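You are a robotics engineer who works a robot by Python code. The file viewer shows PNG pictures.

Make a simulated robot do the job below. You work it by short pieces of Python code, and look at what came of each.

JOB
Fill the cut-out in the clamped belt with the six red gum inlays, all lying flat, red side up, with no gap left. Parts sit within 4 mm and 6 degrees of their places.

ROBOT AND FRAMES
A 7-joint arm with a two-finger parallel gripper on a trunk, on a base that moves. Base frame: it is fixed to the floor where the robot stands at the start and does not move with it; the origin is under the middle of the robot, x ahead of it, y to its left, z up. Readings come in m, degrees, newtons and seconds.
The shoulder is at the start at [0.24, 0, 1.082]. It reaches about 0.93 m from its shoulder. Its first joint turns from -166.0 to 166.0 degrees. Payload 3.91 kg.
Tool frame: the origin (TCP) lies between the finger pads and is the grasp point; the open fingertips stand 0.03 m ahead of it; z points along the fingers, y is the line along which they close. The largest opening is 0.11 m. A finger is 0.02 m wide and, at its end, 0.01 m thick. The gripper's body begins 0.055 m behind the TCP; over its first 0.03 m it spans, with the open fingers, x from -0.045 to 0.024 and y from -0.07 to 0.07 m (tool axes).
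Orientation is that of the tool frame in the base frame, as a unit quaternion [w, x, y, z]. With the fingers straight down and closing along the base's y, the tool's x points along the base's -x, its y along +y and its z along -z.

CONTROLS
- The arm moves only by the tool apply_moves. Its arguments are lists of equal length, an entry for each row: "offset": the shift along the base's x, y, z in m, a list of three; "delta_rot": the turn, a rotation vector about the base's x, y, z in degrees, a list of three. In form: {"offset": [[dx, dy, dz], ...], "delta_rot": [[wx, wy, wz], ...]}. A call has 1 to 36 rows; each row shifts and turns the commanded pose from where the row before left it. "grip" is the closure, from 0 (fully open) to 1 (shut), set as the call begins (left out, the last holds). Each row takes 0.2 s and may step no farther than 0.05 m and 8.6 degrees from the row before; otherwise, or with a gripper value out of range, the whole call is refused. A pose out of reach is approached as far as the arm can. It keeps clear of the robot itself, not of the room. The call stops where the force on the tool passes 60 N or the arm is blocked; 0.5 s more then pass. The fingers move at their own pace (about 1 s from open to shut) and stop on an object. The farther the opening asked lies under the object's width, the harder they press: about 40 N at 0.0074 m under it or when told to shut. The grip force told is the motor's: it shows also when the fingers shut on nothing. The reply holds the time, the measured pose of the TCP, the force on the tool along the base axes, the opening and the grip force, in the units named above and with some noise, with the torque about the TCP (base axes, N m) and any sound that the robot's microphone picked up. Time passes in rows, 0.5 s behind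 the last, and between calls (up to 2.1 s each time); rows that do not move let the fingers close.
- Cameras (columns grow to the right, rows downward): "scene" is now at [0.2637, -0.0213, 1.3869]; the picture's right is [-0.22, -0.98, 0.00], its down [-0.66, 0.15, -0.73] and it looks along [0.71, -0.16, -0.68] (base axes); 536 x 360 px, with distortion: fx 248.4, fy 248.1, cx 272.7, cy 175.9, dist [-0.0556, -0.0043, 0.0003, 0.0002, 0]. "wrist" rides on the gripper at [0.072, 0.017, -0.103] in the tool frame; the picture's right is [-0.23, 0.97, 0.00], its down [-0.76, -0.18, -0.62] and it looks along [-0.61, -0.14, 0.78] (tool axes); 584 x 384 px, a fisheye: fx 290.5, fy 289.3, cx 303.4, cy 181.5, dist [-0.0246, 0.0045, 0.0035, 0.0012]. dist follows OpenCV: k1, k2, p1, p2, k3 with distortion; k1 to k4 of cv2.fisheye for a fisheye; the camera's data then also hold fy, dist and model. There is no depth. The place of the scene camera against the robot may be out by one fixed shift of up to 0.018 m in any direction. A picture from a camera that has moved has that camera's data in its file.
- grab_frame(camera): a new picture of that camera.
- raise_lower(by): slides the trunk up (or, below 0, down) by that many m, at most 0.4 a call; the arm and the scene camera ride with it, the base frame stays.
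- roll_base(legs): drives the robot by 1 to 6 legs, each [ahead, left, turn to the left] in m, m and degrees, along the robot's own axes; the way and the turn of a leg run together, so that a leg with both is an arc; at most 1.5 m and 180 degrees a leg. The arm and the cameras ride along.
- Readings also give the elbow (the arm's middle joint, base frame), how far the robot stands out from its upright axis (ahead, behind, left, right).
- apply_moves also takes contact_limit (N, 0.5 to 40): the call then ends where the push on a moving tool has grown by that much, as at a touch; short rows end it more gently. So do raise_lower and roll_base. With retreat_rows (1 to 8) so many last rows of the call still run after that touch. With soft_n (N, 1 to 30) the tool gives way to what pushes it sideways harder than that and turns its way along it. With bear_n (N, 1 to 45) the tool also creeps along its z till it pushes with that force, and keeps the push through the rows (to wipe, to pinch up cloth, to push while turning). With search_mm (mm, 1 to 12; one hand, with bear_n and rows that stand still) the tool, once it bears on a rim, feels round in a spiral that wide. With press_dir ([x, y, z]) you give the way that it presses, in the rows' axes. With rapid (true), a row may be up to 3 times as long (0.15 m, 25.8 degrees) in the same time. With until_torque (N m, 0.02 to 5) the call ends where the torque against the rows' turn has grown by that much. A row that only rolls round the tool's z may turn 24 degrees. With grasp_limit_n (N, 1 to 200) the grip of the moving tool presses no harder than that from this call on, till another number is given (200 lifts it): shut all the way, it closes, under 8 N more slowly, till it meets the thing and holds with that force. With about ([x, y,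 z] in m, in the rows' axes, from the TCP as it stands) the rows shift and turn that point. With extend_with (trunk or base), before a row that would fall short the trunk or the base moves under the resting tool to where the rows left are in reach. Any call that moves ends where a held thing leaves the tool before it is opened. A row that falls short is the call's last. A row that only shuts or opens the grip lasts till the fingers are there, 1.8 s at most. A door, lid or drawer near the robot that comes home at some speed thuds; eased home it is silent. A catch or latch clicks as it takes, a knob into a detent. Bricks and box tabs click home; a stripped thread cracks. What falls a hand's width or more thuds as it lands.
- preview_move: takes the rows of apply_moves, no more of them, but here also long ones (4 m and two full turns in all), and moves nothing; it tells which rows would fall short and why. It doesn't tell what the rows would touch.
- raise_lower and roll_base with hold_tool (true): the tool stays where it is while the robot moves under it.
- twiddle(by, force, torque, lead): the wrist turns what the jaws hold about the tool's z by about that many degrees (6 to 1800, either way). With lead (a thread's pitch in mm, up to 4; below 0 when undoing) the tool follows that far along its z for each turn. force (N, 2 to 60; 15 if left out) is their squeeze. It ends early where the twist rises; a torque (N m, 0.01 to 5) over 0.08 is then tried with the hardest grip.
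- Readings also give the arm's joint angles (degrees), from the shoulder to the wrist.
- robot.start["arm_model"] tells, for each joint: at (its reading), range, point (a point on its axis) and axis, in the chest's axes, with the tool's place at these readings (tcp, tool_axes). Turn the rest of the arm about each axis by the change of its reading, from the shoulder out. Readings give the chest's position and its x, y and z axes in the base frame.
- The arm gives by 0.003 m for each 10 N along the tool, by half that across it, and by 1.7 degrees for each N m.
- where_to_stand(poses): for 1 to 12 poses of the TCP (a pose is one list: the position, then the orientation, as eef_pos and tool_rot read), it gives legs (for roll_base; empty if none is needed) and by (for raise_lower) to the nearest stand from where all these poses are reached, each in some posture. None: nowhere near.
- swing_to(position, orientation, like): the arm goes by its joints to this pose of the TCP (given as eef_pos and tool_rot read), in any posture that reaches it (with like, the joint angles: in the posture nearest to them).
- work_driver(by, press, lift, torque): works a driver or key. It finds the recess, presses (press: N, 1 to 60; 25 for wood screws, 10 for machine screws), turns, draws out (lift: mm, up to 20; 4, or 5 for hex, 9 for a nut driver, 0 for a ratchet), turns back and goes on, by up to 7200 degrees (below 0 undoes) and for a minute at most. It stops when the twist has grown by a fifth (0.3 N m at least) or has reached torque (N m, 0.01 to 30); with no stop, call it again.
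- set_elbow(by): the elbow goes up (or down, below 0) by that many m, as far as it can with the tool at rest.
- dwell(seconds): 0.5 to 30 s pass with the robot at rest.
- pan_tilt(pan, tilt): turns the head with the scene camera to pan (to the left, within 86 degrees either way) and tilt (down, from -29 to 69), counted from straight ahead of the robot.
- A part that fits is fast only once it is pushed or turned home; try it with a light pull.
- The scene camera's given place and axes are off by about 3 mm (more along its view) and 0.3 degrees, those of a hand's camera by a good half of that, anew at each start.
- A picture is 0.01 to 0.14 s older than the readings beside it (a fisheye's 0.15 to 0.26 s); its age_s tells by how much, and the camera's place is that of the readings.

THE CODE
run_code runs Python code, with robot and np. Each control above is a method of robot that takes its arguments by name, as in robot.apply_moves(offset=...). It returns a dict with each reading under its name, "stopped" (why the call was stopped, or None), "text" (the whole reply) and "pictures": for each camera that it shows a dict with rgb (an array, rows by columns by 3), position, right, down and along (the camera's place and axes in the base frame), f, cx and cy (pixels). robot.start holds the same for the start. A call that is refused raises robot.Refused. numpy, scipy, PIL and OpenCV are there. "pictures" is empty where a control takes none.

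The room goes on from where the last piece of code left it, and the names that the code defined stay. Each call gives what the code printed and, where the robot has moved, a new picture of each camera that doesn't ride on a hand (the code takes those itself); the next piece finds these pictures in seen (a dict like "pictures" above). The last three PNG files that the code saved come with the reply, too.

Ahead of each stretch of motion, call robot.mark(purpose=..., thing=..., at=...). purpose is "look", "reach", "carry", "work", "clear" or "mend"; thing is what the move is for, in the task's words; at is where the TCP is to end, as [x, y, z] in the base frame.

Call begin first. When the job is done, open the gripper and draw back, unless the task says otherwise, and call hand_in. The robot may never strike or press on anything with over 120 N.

Request:
begin()

```text
The code runs in /workdir/runs/start0.
t: 0.0
eef_pos: [0.4802, -0.2752, 1.175]
tool_rot: [0.0, 0.0, 1.0, 0.0]
force: [-0.9, -0.5, -0.7]
wrist_torque: [-0.01, -0.01, 0.02]
gripper_width: 0.1098
grip_force: 0.1
joint angles: [-15.3, 115.1, 58.3, 110.0, 53.9, 107.5, 72.4]
elbow: [0.5568, 0.0571, 1.2527]
trunk travel left (down, up): [-0.597, 0.085]
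robot x, y, heading: [0.0011, 0.0003, 0.1]
stands out: [0.629, 0.34, 0.34, 0.345]
chest position: [0.1388, -0.0003, 1.0821]
chest axes: [[1.0, 0.0, 0.0], [0.0, 1.0, 0.0], [0.0, 0.0, 1.0]]
head pan, tilt: [-12.8, 42.9]
at 0 s; pictures: scene
```

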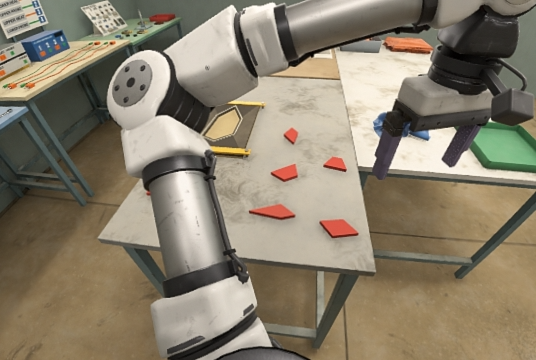

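```python
from PIL import Image
import cv2, json
print({k:v for k,v in robot.start.items() if k not in('pictures','text')})
s=robot.grab_frame(camera='scene'); w=robot.grab_frame(camera='wrist')
print(s.keys())
for r in (s,w):
    for k,p in r['pictures'].items():
        print(k,{a:b for a,b in p.items() if a!='rgb'})
        Image.fromarray(p['rgb']).resize((p['rgb'].shape[1]*3,p['rgb'].shape[0]*3),Image.LANCZOS).save(k+'.png')
```

```text
{'stopped': None, 't': 0.0, 'eef_pos': [0.4802, -0.2752, 1.175], 'tool_rot': [0.0, 0.0, 1.0, 0.0], 'force': [-0.9, -0.5, -0.7], 'wrist_torque': [-0.01, -0.01, 0.02], 'gripper_width': 0.1098, 'grip_force': 0.1, 'joint angles': [-15.3, 115.1, 58.3, 110.0, 53.9, 107.5, 72.4], 'elbow': [0.5568, 0.0571, 1.2527], 'trunk travel left (down, up)': [-0.597, 0.085], 'robot x, y, heading': [0.0011, 0.0003, 0.1], 'stands out': [0.629, 0.34, 0.34, 0.345], 'chest position': [0.1388, -0.0003, 1.0821], 'chest axes': [[1.0, 0.0, 0.0], [0.0, 1.0, 0.0], [0.0, 0.0, 1.0]], 'head pan, tilt': [-12.8, 42.9], 'arm_model': {'at': [-15.35, 115.13, 58.32, 110.02, 53.9, 107.51, 72.37], 'range': [[-164.0, 164.0], [-66.0, 124.0], [-147.0, 147.0], [2.0, 147.0], [-164.0, 164.0], [-115.0, 115.0], [-172.0, 172.0]], 'point': [[0.1, 0.0, 0.1], [0.1, 0.0, 0.0], [0.1943, 0.0259, 0.0459], [0.4147, 0.0552, 0.1696], [0.4104, -0.0521, 0.2242], [0.3396, -0.2745, 0.2979], [0.3396, -0.2746, 0.2279]], 'axis': [[0.0, 0.0, -1.0], [0.2646, -0.9643, 0.0], [0.8731, 0.2396, 0.4246], [0.4875, -0.4108, -0.7705], [-0.2893, -0.9086, 0.3014], [0.9528, -0.3035, -0.0002], [-0.0003, -0.0004, -1.0]], 'slides': [False, False, False, False, False, False, False], 'tcp': [0.3395, -0.2746, 0.0929], 'tool_axes': [[-1.0, 0.0006, 0.0003], [0.0006, 1.0, -0.0004], [-0.0003, -0.0004, -1.0]]}}
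dict_keys(['stopped', 'text', 'taken', 'pictures'])
scene {'position': array([ 0.2637, -0.0213,  1.3869]), 'right': array([-0.2211, -0.9752,  0.    ]), 'down': array([-0.664 ,  0.1506, -0.7324]), 'along': array([ 0.7143, -0.162 , -0.6809]), 'f': 248.4, 'cx': 272.7, 'cy': 175.9, 'fy': 248.1, 'dist': array([-0.0556, -0.0043,  0.0003,  0.0002,  0.    ]), 'model': 'radial', 'age_s': 0.029}
wrist {'position': array([ 0.4062, -0.2584,  1.2785]), 'right': array([ 2.269e-01,  9.739e-01, -4.000e-04]), 'down': array([ 0.7628, -0.1775,  0.6217]), 'along': array([ 0.6055, -0.1414, -0.7832]), 'f': 290.5, 'cx': 303.4, 'cy': 181.5, 'fy': 289.3, 'dist': array([-0.0246,  0.0045,  0.0035,  0.0012]), 'model': 'fisheye', 'age_s': 0.235}
at 0 s; pictures: scene.png, wrist.png
```

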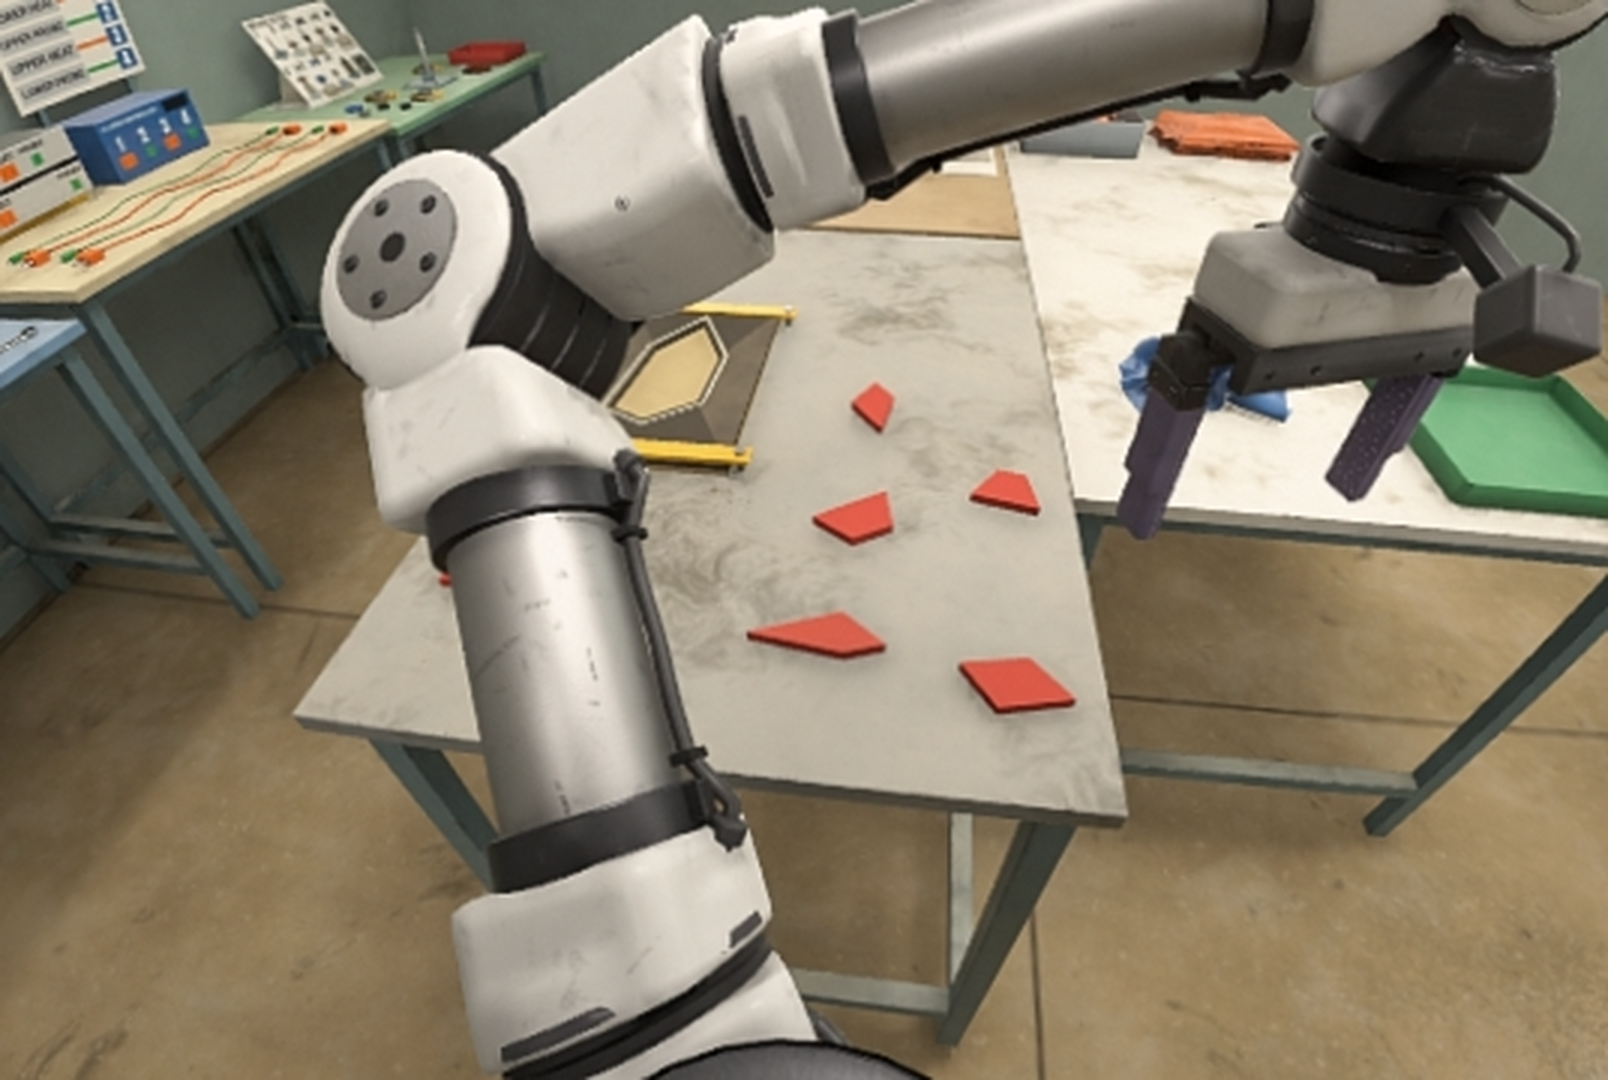

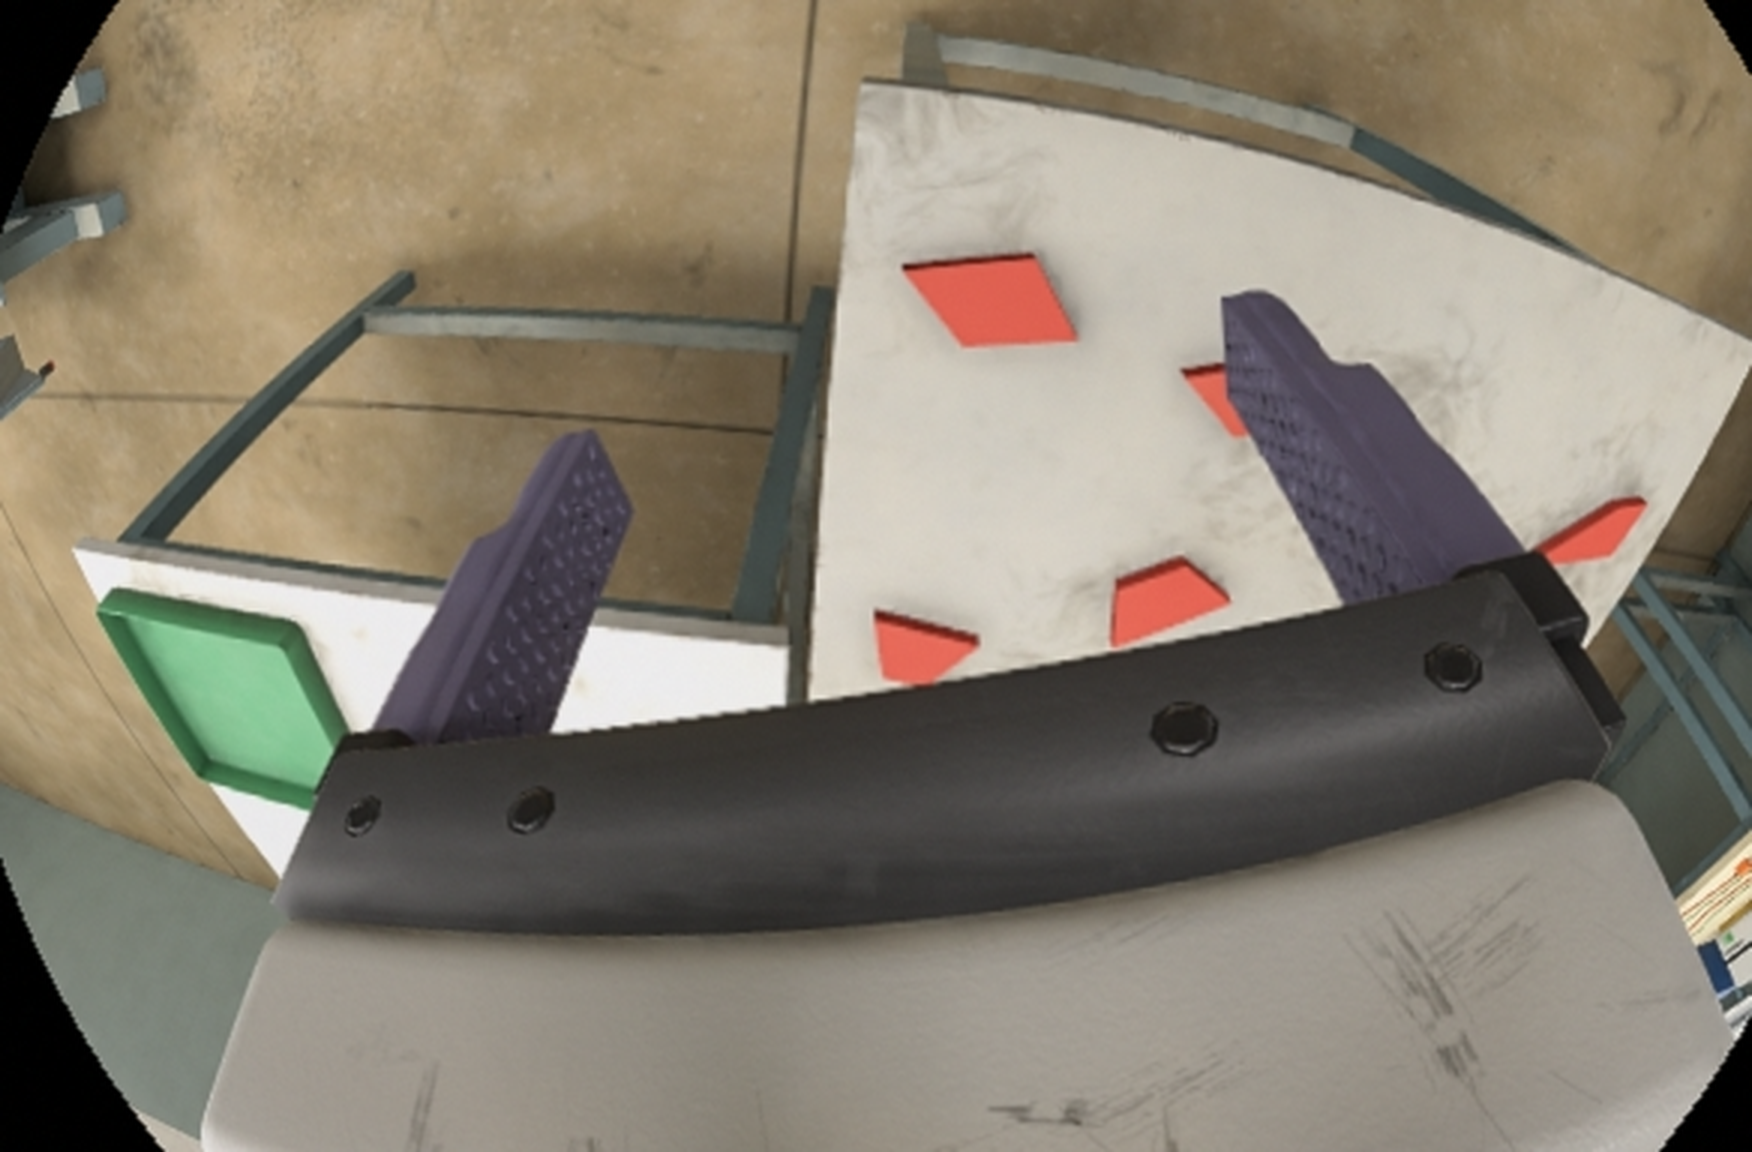

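```python
S0=s['pictures']['scene']; W0=w['pictures']['wrist']
def Kmat(p): return np.array([[p['f'],0,p['cx']],[0,p['fy'],p['cy']],[0,0,1.]])
def Rmat(p):
    R=np.array([p['right'],p['down'],p['along']],float).T
    u,_,vt=np.linalg.svd(R); return u@vt
def rays(p,uv):
    uv=np.asarray(uv,float).reshape(-1,1,2)
    if p['model']=='fisheye': n=cv2.fisheye.undistortPoints(uv,Kmat(p),np.array(p['dist'],float))
    else: n=cv2.undistortPointsIter(uv,Kmat(p),np.array(p['dist'],float),None,None,(3,100,1e-10))
    n=n.reshape(-1,2); d=np.c_[n,np.ones(len(n))]@Rmat(p).T
    return d/np.linalg.norm(d,axis=1)[:,None]
def proj(p,X):
    X=np.asarray(X,float).reshape(-1,3); c=(X-p['position'])@Rmat(p)
    if p['model']=='fisheye':
        r=np.hypot(c[:,0],c[:,1]); th=np.arctan2(r,c[:,2]); k=p['dist']
        td=th*(1+k[0]*th**2+k[1]*th**4+k[2]*th**6+k[3]*th**8); sc=td/np.maximum(r,1e-12)
        x=c[:,0]*sc;y=c[:,1]*sc
    else:
        a=c[:,0]/c[:,2];b=c[:,1]/c[:,2];r2=a*a+b*b;k1,k2,p1,p2,k3=p['dist']
        f=1+k1*r2+k2*r2**2+k3*r2**3
        x=a*f+2*p1*a*b+p2*(r2+2*a*a); y=b*f+p1*(r2+2*b*b)+2*p2*a*b
    return np.c_[p['f']*x+p['cx'],p['fy']*y+p['cy']]
def onz(p,uv,z):
    d=rays(p,uv); t=(z-p['position'][2])/d[:,2]; return p['position']+d*t[:,None]
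def tri(obs):
    A=np.zeros((3,3));b=np.zeros(3)
    for p,uv in obs:
        d=rays(p,uv)[0];M=np.eye(3)-np.outer(d,d);A+=M;b+=M@p['position']
    X=np.linalg.solve(A,b)
    return X,[np.round(proj(p,X)[0]-uv,1) for p,uv in obs]
def f3(x,y): return np.array([(x+.5)/3-.5,(y+.5)/3-.5])
for a,b in [((1075,699),(903,267)),((998,706),(1033,260)),((961,661),(1078,340)),((1031,657),(962,347)),((1127,816),(862,84)),((1039,508),(876,617)),((814,518),(1229,601)),((886,491),(1113,646))]:
    print(tri([(S0,f3(*a)),(W0,f3(*b))]))
def ortho(p,z,x0,x1,y0,y1,res=0.001):
    xs=np.arange(x1,x0,-res); ys=np.arange(y1,y0,-res)
    X,Y=np.meshgrid(xs,ys,indexing='ij')
    uv=proj(p,np.c_[X.ravel(),Y.ravel(),np.full(X.size,z)]).astype(np.float32)
    return cv2.remap(p['rgb'],uv[:,0].reshape(X.shape),uv[:,1].reshape(X.shape),cv2.INTER_CUBIC)
```

```text
(array([ 0.54479072, -0.29365544,  0.89021957]), [array([0.5, 0.6]), array([0.8, 1. ])])
(array([ 0.55562697, -0.23317124,  0.88574064]), [array([0.4, 0.6]), array([0.6, 0.9])])
(array([ 0.60052635, -0.21834536,  0.8901132 ]), [array([0.4, 0.6]), array([0.6, 1. ])])
(array([ 0.59082684, -0.275567  ,  0.89202245]), [array([0.2, 0.3]), array([0.4, 0.6])])
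(array([ 0.45442898, -0.29268001,  0.87439981]), [array([-0.1, -0.1]), array([-0.1, -0.1])])
(array([ 0.75858017, -0.36145194,  0.89240664]), [array([0.4, 1.1]), array([0.7, 1.7])])
(array([ 0.80723752, -0.13982555,  0.88169941]), [array([0.2, 0.7]), array([0.3, 1. ])])
(array([ 0.82343783, -0.22008648,  0.88790168]), [array([0.2, 1. ]), array([0.4, 1.5])])
at 0 s; pictures: none, as the robot has not moved
```

```python
def avg(cam,n=8):
    ps=[robot.grab_frame(camera=cam)['pictures'][cam] for i in range(n)]
    p=dict(ps[-1]); p['rgb']=np.mean([q['rgb'].astype(np.float32) for q in ps],0)
    for k in ('position','right','down','along'): p[k]=np.mean([q[k] for q in ps],0)
    p['sd']=float(np.std([q['rgb'].astype(np.float32) for q in ps],0).mean()); p['psd']=np.std([q['position'] for q in ps],0)
    return p
def save(a,name,sc=1):
    im=Image.fromarray(np.clip(a,0,255).astype(np.uint8))
    if sc!=1: im=im.resize((int(im.width*sc),int(im.height*sc)),Image.BICUBIC)
    im.save(name)
S0=avg('scene');W0=avg('wrist');print(S0['sd'],W0['sd'],W0['psd'],S0['psd'])
def grid(im,x0,x1,y0,y1,res,step=0.05):
    im=np.ascontiguousarray(np.clip(im,0,255).astype(np.uint8))
    for x in np.arange(np.ceil(x0/step)*step,x1,step):
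        r=int(round((x1-x)/res)); cv2.line(im,(0,r),(12,r),(0,0,255),1); cv2.putText(im,'%.2f'%x,(14,r+4),0,0.4,(0,0,255),1)
        for y in np.arange(np.ceil(y0/step)*step,y1,step):
            cv2.circle(im,(int(round((y1-y)/res)),r),1,(0,0,255),-1)
    for y in np.arange(np.ceil(y0/step)*step,y1,step):
        c=int(round((y1-y)/res)); cv2.line(im,(c,0),(c,12),(0,0,255),1); cv2.putText(im,'%.2f'%y,(c-16,24),0,0.4,(0,0,255),1)
    return im
B=(0.4,1.4,-0.5,0.55)
save(grid(ortho(S0,0.887,*B),*B,0.001),'o.png')
save(S0['rgb'][90:170,190:290],'c.png',10)
```

```text
0.6910582780838013 6.919626235961914 [5.55111512e-17 0.00000000e+00 0.00000000e+00] [0.00000000e+00 0.00000000e+00 2.22044605e-16]
at 0 s; pictures: o.png, c.png
```

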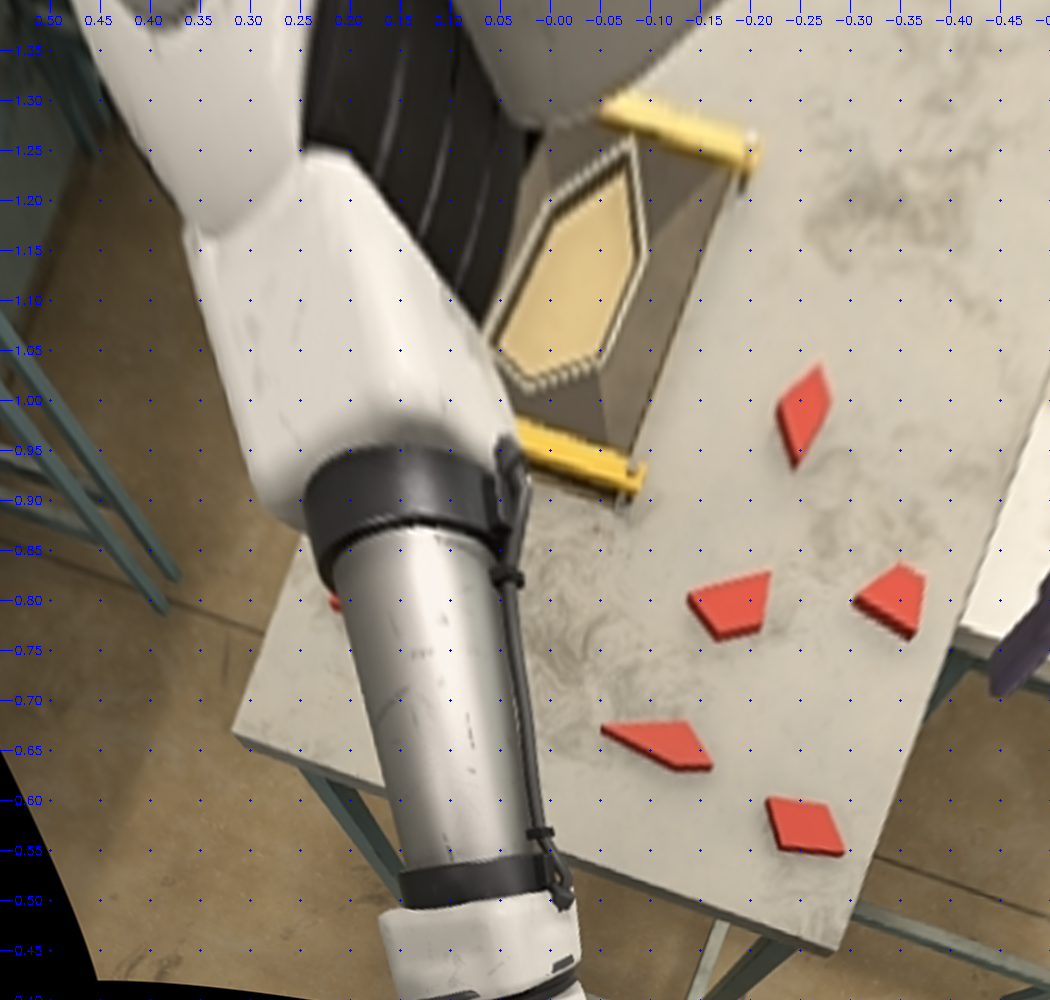

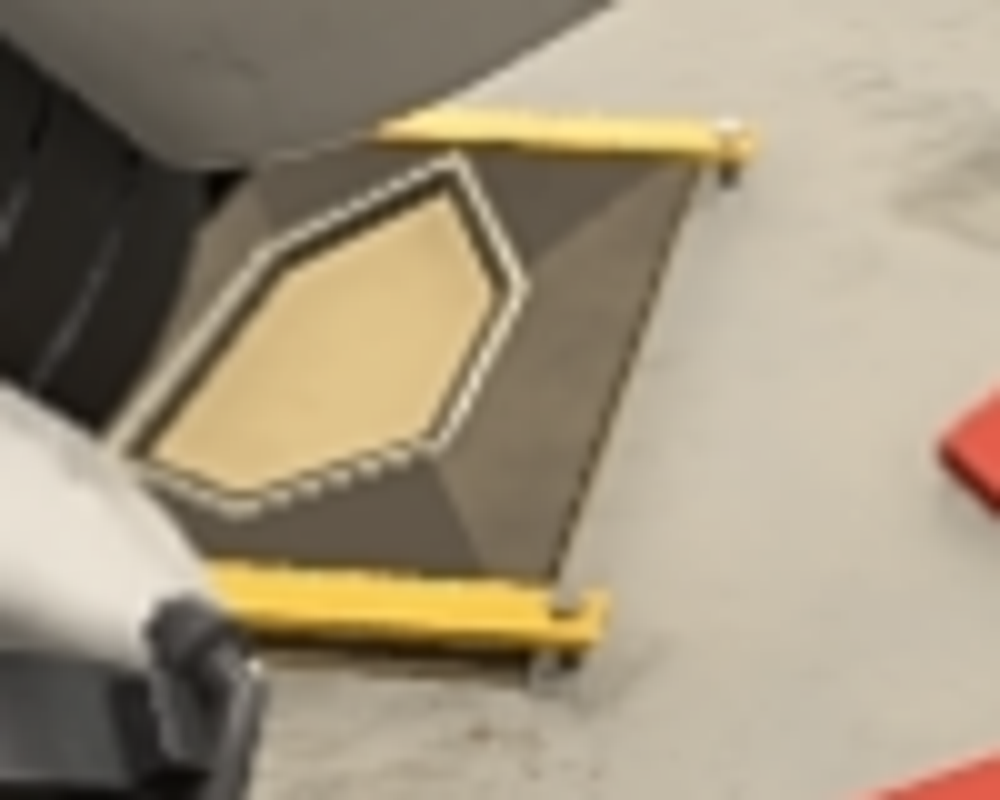

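```python
save(W0['rgb'][70:240,280:560],'w.png',6)
save(S0['rgb'][120:245,240:370],'c.png',9)
for name,uv,z in [('blue corner',f3(82,325),0.88),('cream near',f3(78,300),0.88),('cream far',f3(390,125),.88),('leg1',f3(250,615),0),('leg2',f3(275,588),0),('leg3',f3(60,590),0),('tableleg',f3(955,1045),0),('corner L',f3(295,712),.88),('corner R',f3(1127,816),.88),('corner far R',f3(1022,240),.88)]:
    print(name,onz(S0,uv,z).round(3))
print('crossbar',tri([(S0,f3(945,990)),(W0,f3(945,45))]))
q=[0,0,1,0]
P=[[1.2,-0.06,0.915],[1.05,0.02,0.915],[0.575,-0.255,0.915],[0.79,-0.345,0.915],[0.98,-0.255,0.915],[0.8,0.17,0.915]]
print(robot.where_to_stand(poses=[p+q for p in P])['text'])
print(robot.where_to_stand(poses=[p+q for p in P[:2]])['text'])
```

```text
blue corner [[1.519 0.894 0.88 ]]
cream near [[1.629 0.955 0.88 ]]
cream far [[2.587 0.621 0.88 ]]
leg1 [[1.724 1.116 0.   ]]
leg2 [[1.811 1.078 0.   ]]
leg3 [[1.935 1.699 0.   ]]
tableleg [[ 0.491 -0.295  0.   ]]
corner L [[0.676 0.322 0.88 ]]
corner R [[ 0.452 -0.29   0.88 ]]
corner far R [[ 1.443 -0.654  0.88 ]]
crossbar (array([ 0.50038242, -0.24263576,  0.31242714]), [array([0.4, 0.4]), array([0.4, 0.4])])
legs: None
by: None
legs: [[1.05, 0.525, 0.0], [0.0, 0.0, -15.0]]
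by: 0.0
at 0 s; pictures: scene, w.png, c.png
```

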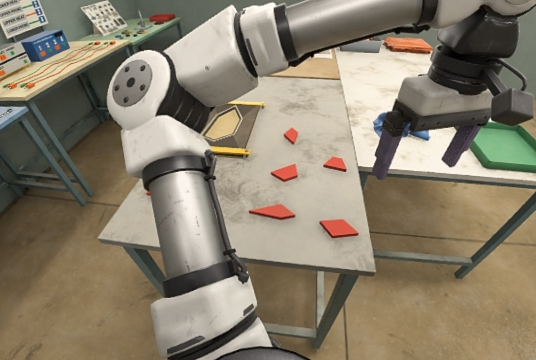

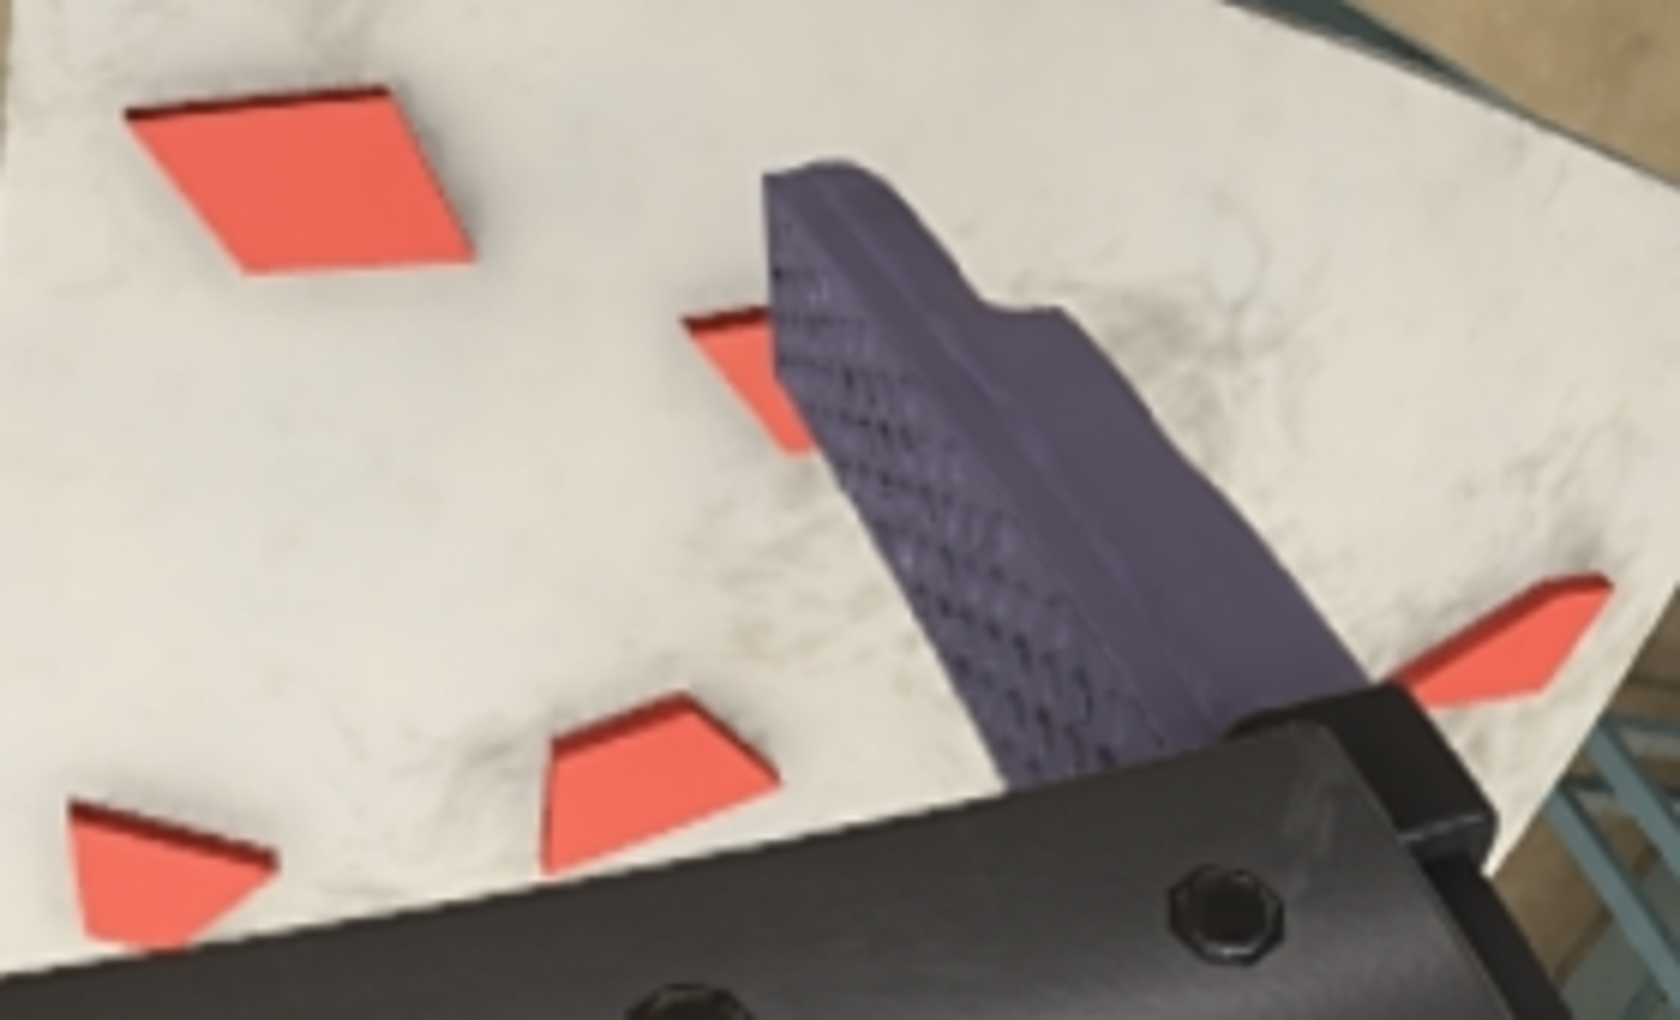

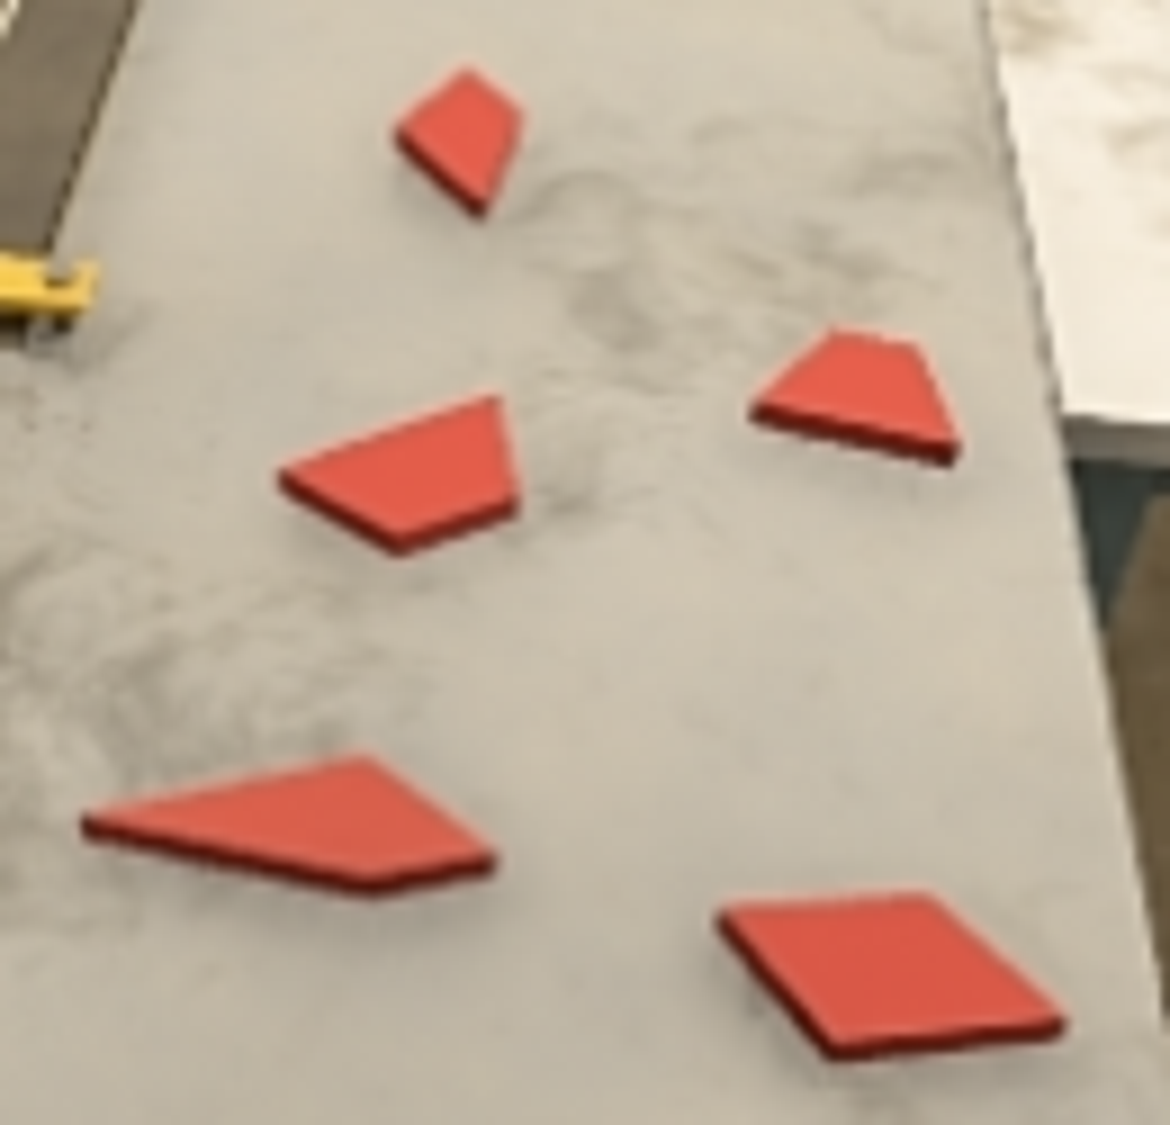

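```python
def cp(pts,x0,y0,sc): return np.array([[(x+.5)/sc-.5+x0,(y+.5)/sc-.5+y0] for x,y in pts])
raw={'A':[(717,907),(829,1043),(1071,1018),(932,893)],
'B':[(75,819),(373,878),(500,855),(366,753)],
'C':[(275,473),(401,539),(521,495),(499,394)],
'D':[(749,405),(963,447),(917,342),(832,328)],
'E':[(393,130),(486,204),(526,114),(468,64)]}
def area(P): return 0.5*np.sum(P[:,0]*np.roll(P[:,1],-1)-P[:,1]*np.roll(P[:,0],-1))
def desc(n,P):
    e=np.roll(P,-1,0)-P; L=np.linalg.norm(e,axis=1); a=np.degrees(np.arctan2(e[:,1],e[:,0]))
    ang=180-((a-np.roll(a,1))%360)
    print(n,'c',P.mean(0).round(4),'area',round(area(P)*1e6),'L',(L*1000).round(1),'dir',a.round(1),'ang',ang.round(1))
P0={k:onz(S0,cp(v,240,120,9),0.888)[:,:2] for k,v in raw.items()}
for k in P0: desc(k,P0[k])
H0=onz(S0,cp([(128,455),(238,503),(425,435),(510,285),(452,172),(278,262)],190,90,10),0.892)[:,:2]
desc('H',H0);print(H0)
F0=onz(W0,cp([(1375,714),(1542,691),(1616,588),(1558,596)],280,70,6),0.888)[:,:2]; desc('F',F0);print(F0)
a=onz(W0,cp([(478,261),(391,97),(126,121),(245,274)],280,70,6),0.888)[:,:2]; desc('Aw',a)
a=onz(W0,cp([(785,786),(684,706),(554,754),(543,878)],280,70,6),0.888)[:,:2]; desc('Cw',a)
```

```text
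A c [ 0.5752 -0.2548] area 2862 L [50.1 66.3 50.5 60.8] dir [-164.8  -96.5   22.    81.4] ang [ 66.2 111.8  61.5 120.5]
B c [ 0.6554 -0.1187] area 2753 L [87.1 36.8 52.8 87.2] dir [-116.7  -90.2   31.5   93.8] ang [ 30.5 153.4  58.3 117.7]
C c [ 0.7936 -0.1847] area 3155 L [51.9 45.5 52.  87.6] dir [-140.7  -75.2   -8.5  105.1] ang [ 65.8 114.6 113.3  66.3]
D c [ 0.8074 -0.3483] area 2712 L [73.1 57.  30.3 56.3] dir [-120.2   -8.7   62.   126.9] ang [ 67.1  68.5 109.3 115.1]
E c [ 0.9916 -0.2565] area 2753 L [61.6 66.2 43.6 59.8] dir [-159.1  -30.5   16.6  133.8] ang [112.9  51.4 132.9  62.8]
H c [ 1.1073 -0.0224] area 18367 L [ 54.4  73.8 108.7 100.3  97.  141.4] dir [-136.7  -67.6  -23.6    6.8  128.2  154.5] ang [111.3 110.8 136.  149.6  58.6 153.7]
[[ 1.04861684  0.05924184]
 [ 1.0089796   0.02194735]
 [ 1.03710982 -0.04624468]
 [ 1.13671592 -0.08975868]
 [ 1.23631987 -0.07779946]
 [ 1.17627396 -0.00157219]]
F c [0.8124 0.1699] area 2905 L [90.7 51.3 33.8 89.6] dir [ 83.3 150.8 -95.2 -65.4] ang [ 31.3 112.5  66.  150.2]
[[0.82757764 0.09821892]
 [0.83820772 0.18832668]
 [0.79340605 0.21340086]
 [0.79032058 0.17970876]]
Aw c [ 0.5724 -0.2555] area 2673 L [49.5 62.8 50.  58.1] dir [-163.2  -96.5   22.5   81.8] ang [ 65.  113.3  60.9 120.8]
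Cw c [ 0.7867 -0.1874] area 3141 L [53.5 42.5 54.  84.5] dir [-141.9  -76.8   -7.9  104.5] ang [ 66.3 115.  111.   67.7]
at 0 s; pictures: none, as the robot has not moved
```

```python
e=np.array(robot.start['eef_pos'])
for r in (0.66,0.69,0.70,0.71,0.72,0.73):
    t=np.array([0.24+r*np.cos(-.3),r*np.sin(-.3),0.915])
    print(r,robot.preview_move(offset=[(t-e).tolist()],delta_rot=[[0,0,0]])['text'].replace('\n',' | '))
CL=np.array([0.676,0.322]);U=np.array([0.939,-0.344]);V=np.array([-0.344,-0.939])
def uvw(u,v): return CL+u*U+v*V
def touv(p): d=np.array(p)[:2]-CL; return np.array([d@U,d@V])
for u in (0.45,0.5,0.53,0.56,0.58,0.6):
    r=robot.where_to_stand(poses=[list(uvw(u,0.18))+[0.915]+q])
    print(u,r['text'].replace('\n',' | '), touv(r['legs'][0]) if r.get('legs') else None)
for pts in ([(0.6,.18),(0.285,.435),(.132,.42),(.496,.435),(.18,.096)],[(0.6,.18),(0.353,.584)],[(0.6,.18),(0.104,.577)],[(0.55,.18),(0.104,.577),(0.353,.584)]):
    r=robot.where_to_stand(poses=[list(uvw(*p))+[0.915]+q for p in pts])
    print(pts,r['text'].replace('\n',' | '), touv(r['legs'][0]) if r.get('legs') else None)
```

```text
0.66 every row is in reach
0.69 every row is in reach
0.7 every row is in reach
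0.71 every row is in reach
0.72 every row is in reach
0.73 would fall short: row 1 (row 1: the arm is stretched; short by 0.009 m and 0.0 degrees; no clear posture reaches the last pose from here; it does with the base 0.1 m ahead and 0.0 to the left; it does with the tool turned by [0.0, -30.0, 0.0] degrees about the base axes; with extend_with the robot looks for a place from which the rows are in reach)
0.45 legs: [[0.225, 0.075, 0.0]] | by: 0.0 [-0.338521  0.387077]
0.5 legs: [[0.225, 0.075, 0.0]] | by: 0.0 [-0.338521  0.387077]
0.53 legs: [[0.225, 0.075, 0.0]] | by: 0.0 [-0.338521  0.387077]
0.56 legs: [[0.225, 0.075, 0.0]] | by: 0.0 [-0.338521  0.387077]
0.58 legs: [[1.05, 0.525, 0.0], [0.0, 0.0, -15.0]] | by: 0.0 [ 0.281354 -0.319273]
0.6 legs: [[1.05, 0.525, 0.0], [0.0, 0.0, -15.0]] | by: 0.0 [ 0.281354 -0.319273]
[(0.6, 0.18), (0.285, 0.435), (0.132, 0.42), (0.496, 0.435), (0.18, 0.096)] legs: [[1.05, 0.525, 0.0], [0.0, 0.0, -90.0]] | by: -0.1 [ 0.281354 -0.319273]
[(0.6, 0.18), (0.353, 0.584)] legs: [[1.125, 0.45, 0.0], [0.0, 0.0, -90.0]] | by: -0.1 [ 0.377579 -0.274648]
[(0.6, 0.18), (0.104, 0.577)] legs: None | by: None None
[(0.55, 0.18), (0.104, 0.577), (0.353, 0.584)] legs: [[0.225, 0.075, 0.0]] | by: 0.0 [-0.338521  0.387077]
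at 0 s; pictures: scene
```

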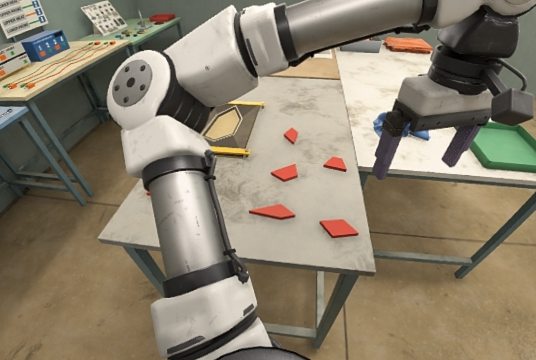

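```python
tgt=uvw(-0.343,0.22); th=np.radians(-15)
M=np.array([[np.sin(th)/th,-(1-np.cos(th))/th],[(1-np.cos(th))/th,np.sin(th)/th]])
leg=np.linalg.solve(M,tgt)
def R2(a): return np.array([[np.cos(a),-np.sin(a)],[np.sin(a),np.cos(a)]])
at=list(tgt+R2(th)@e[:2])+[1.175]
robot.mark(purpose='reach',thing='red gum inlays',at=[float(x) for x in at])
r=robot.roll_base(legs=[[float(leg[0]),float(leg[1]),-15.0]])
print(tgt,r['text'])
S1=avg('scene');W1=avg('wrist',24)
save(S1['rgb'],'s.png',3);save(W1['rgb'],'w.png',3)
```

```text
[0.278243 0.233412] t: 3.0
eef_pos: [0.6756, -0.1547, 1.1739]
tool_rot: [0.001, 0.131, 0.991, 0.0]
force: [0.4, -1.3, -0.6]
wrist_torque: [-0.01, 0.0, 0.0]
gripper_width: 0.1098
grip_force: 0.1
joint angles: [-15.3, 115.1, 58.3, 110.0, 53.9, 107.5, 72.4]
elbow: [0.8338, 0.1467, 1.2533]
trunk travel left (down, up): [-0.597, 0.085]
robot x, y, heading: [0.2833, 0.2332, -14.9]
stands out: [0.629, 0.34, 0.34, 0.345]
chest position: [0.4179, 0.1969, 1.0812]
chest axes: [[0.966, -0.2587, -0.0003], [0.2587, 0.966, 0.0], [0.0002, -0.0001, 1.0]]
head pan, tilt: [-12.8, 42.9]
at 3 s; pictures: scene, s.png, w.png
```

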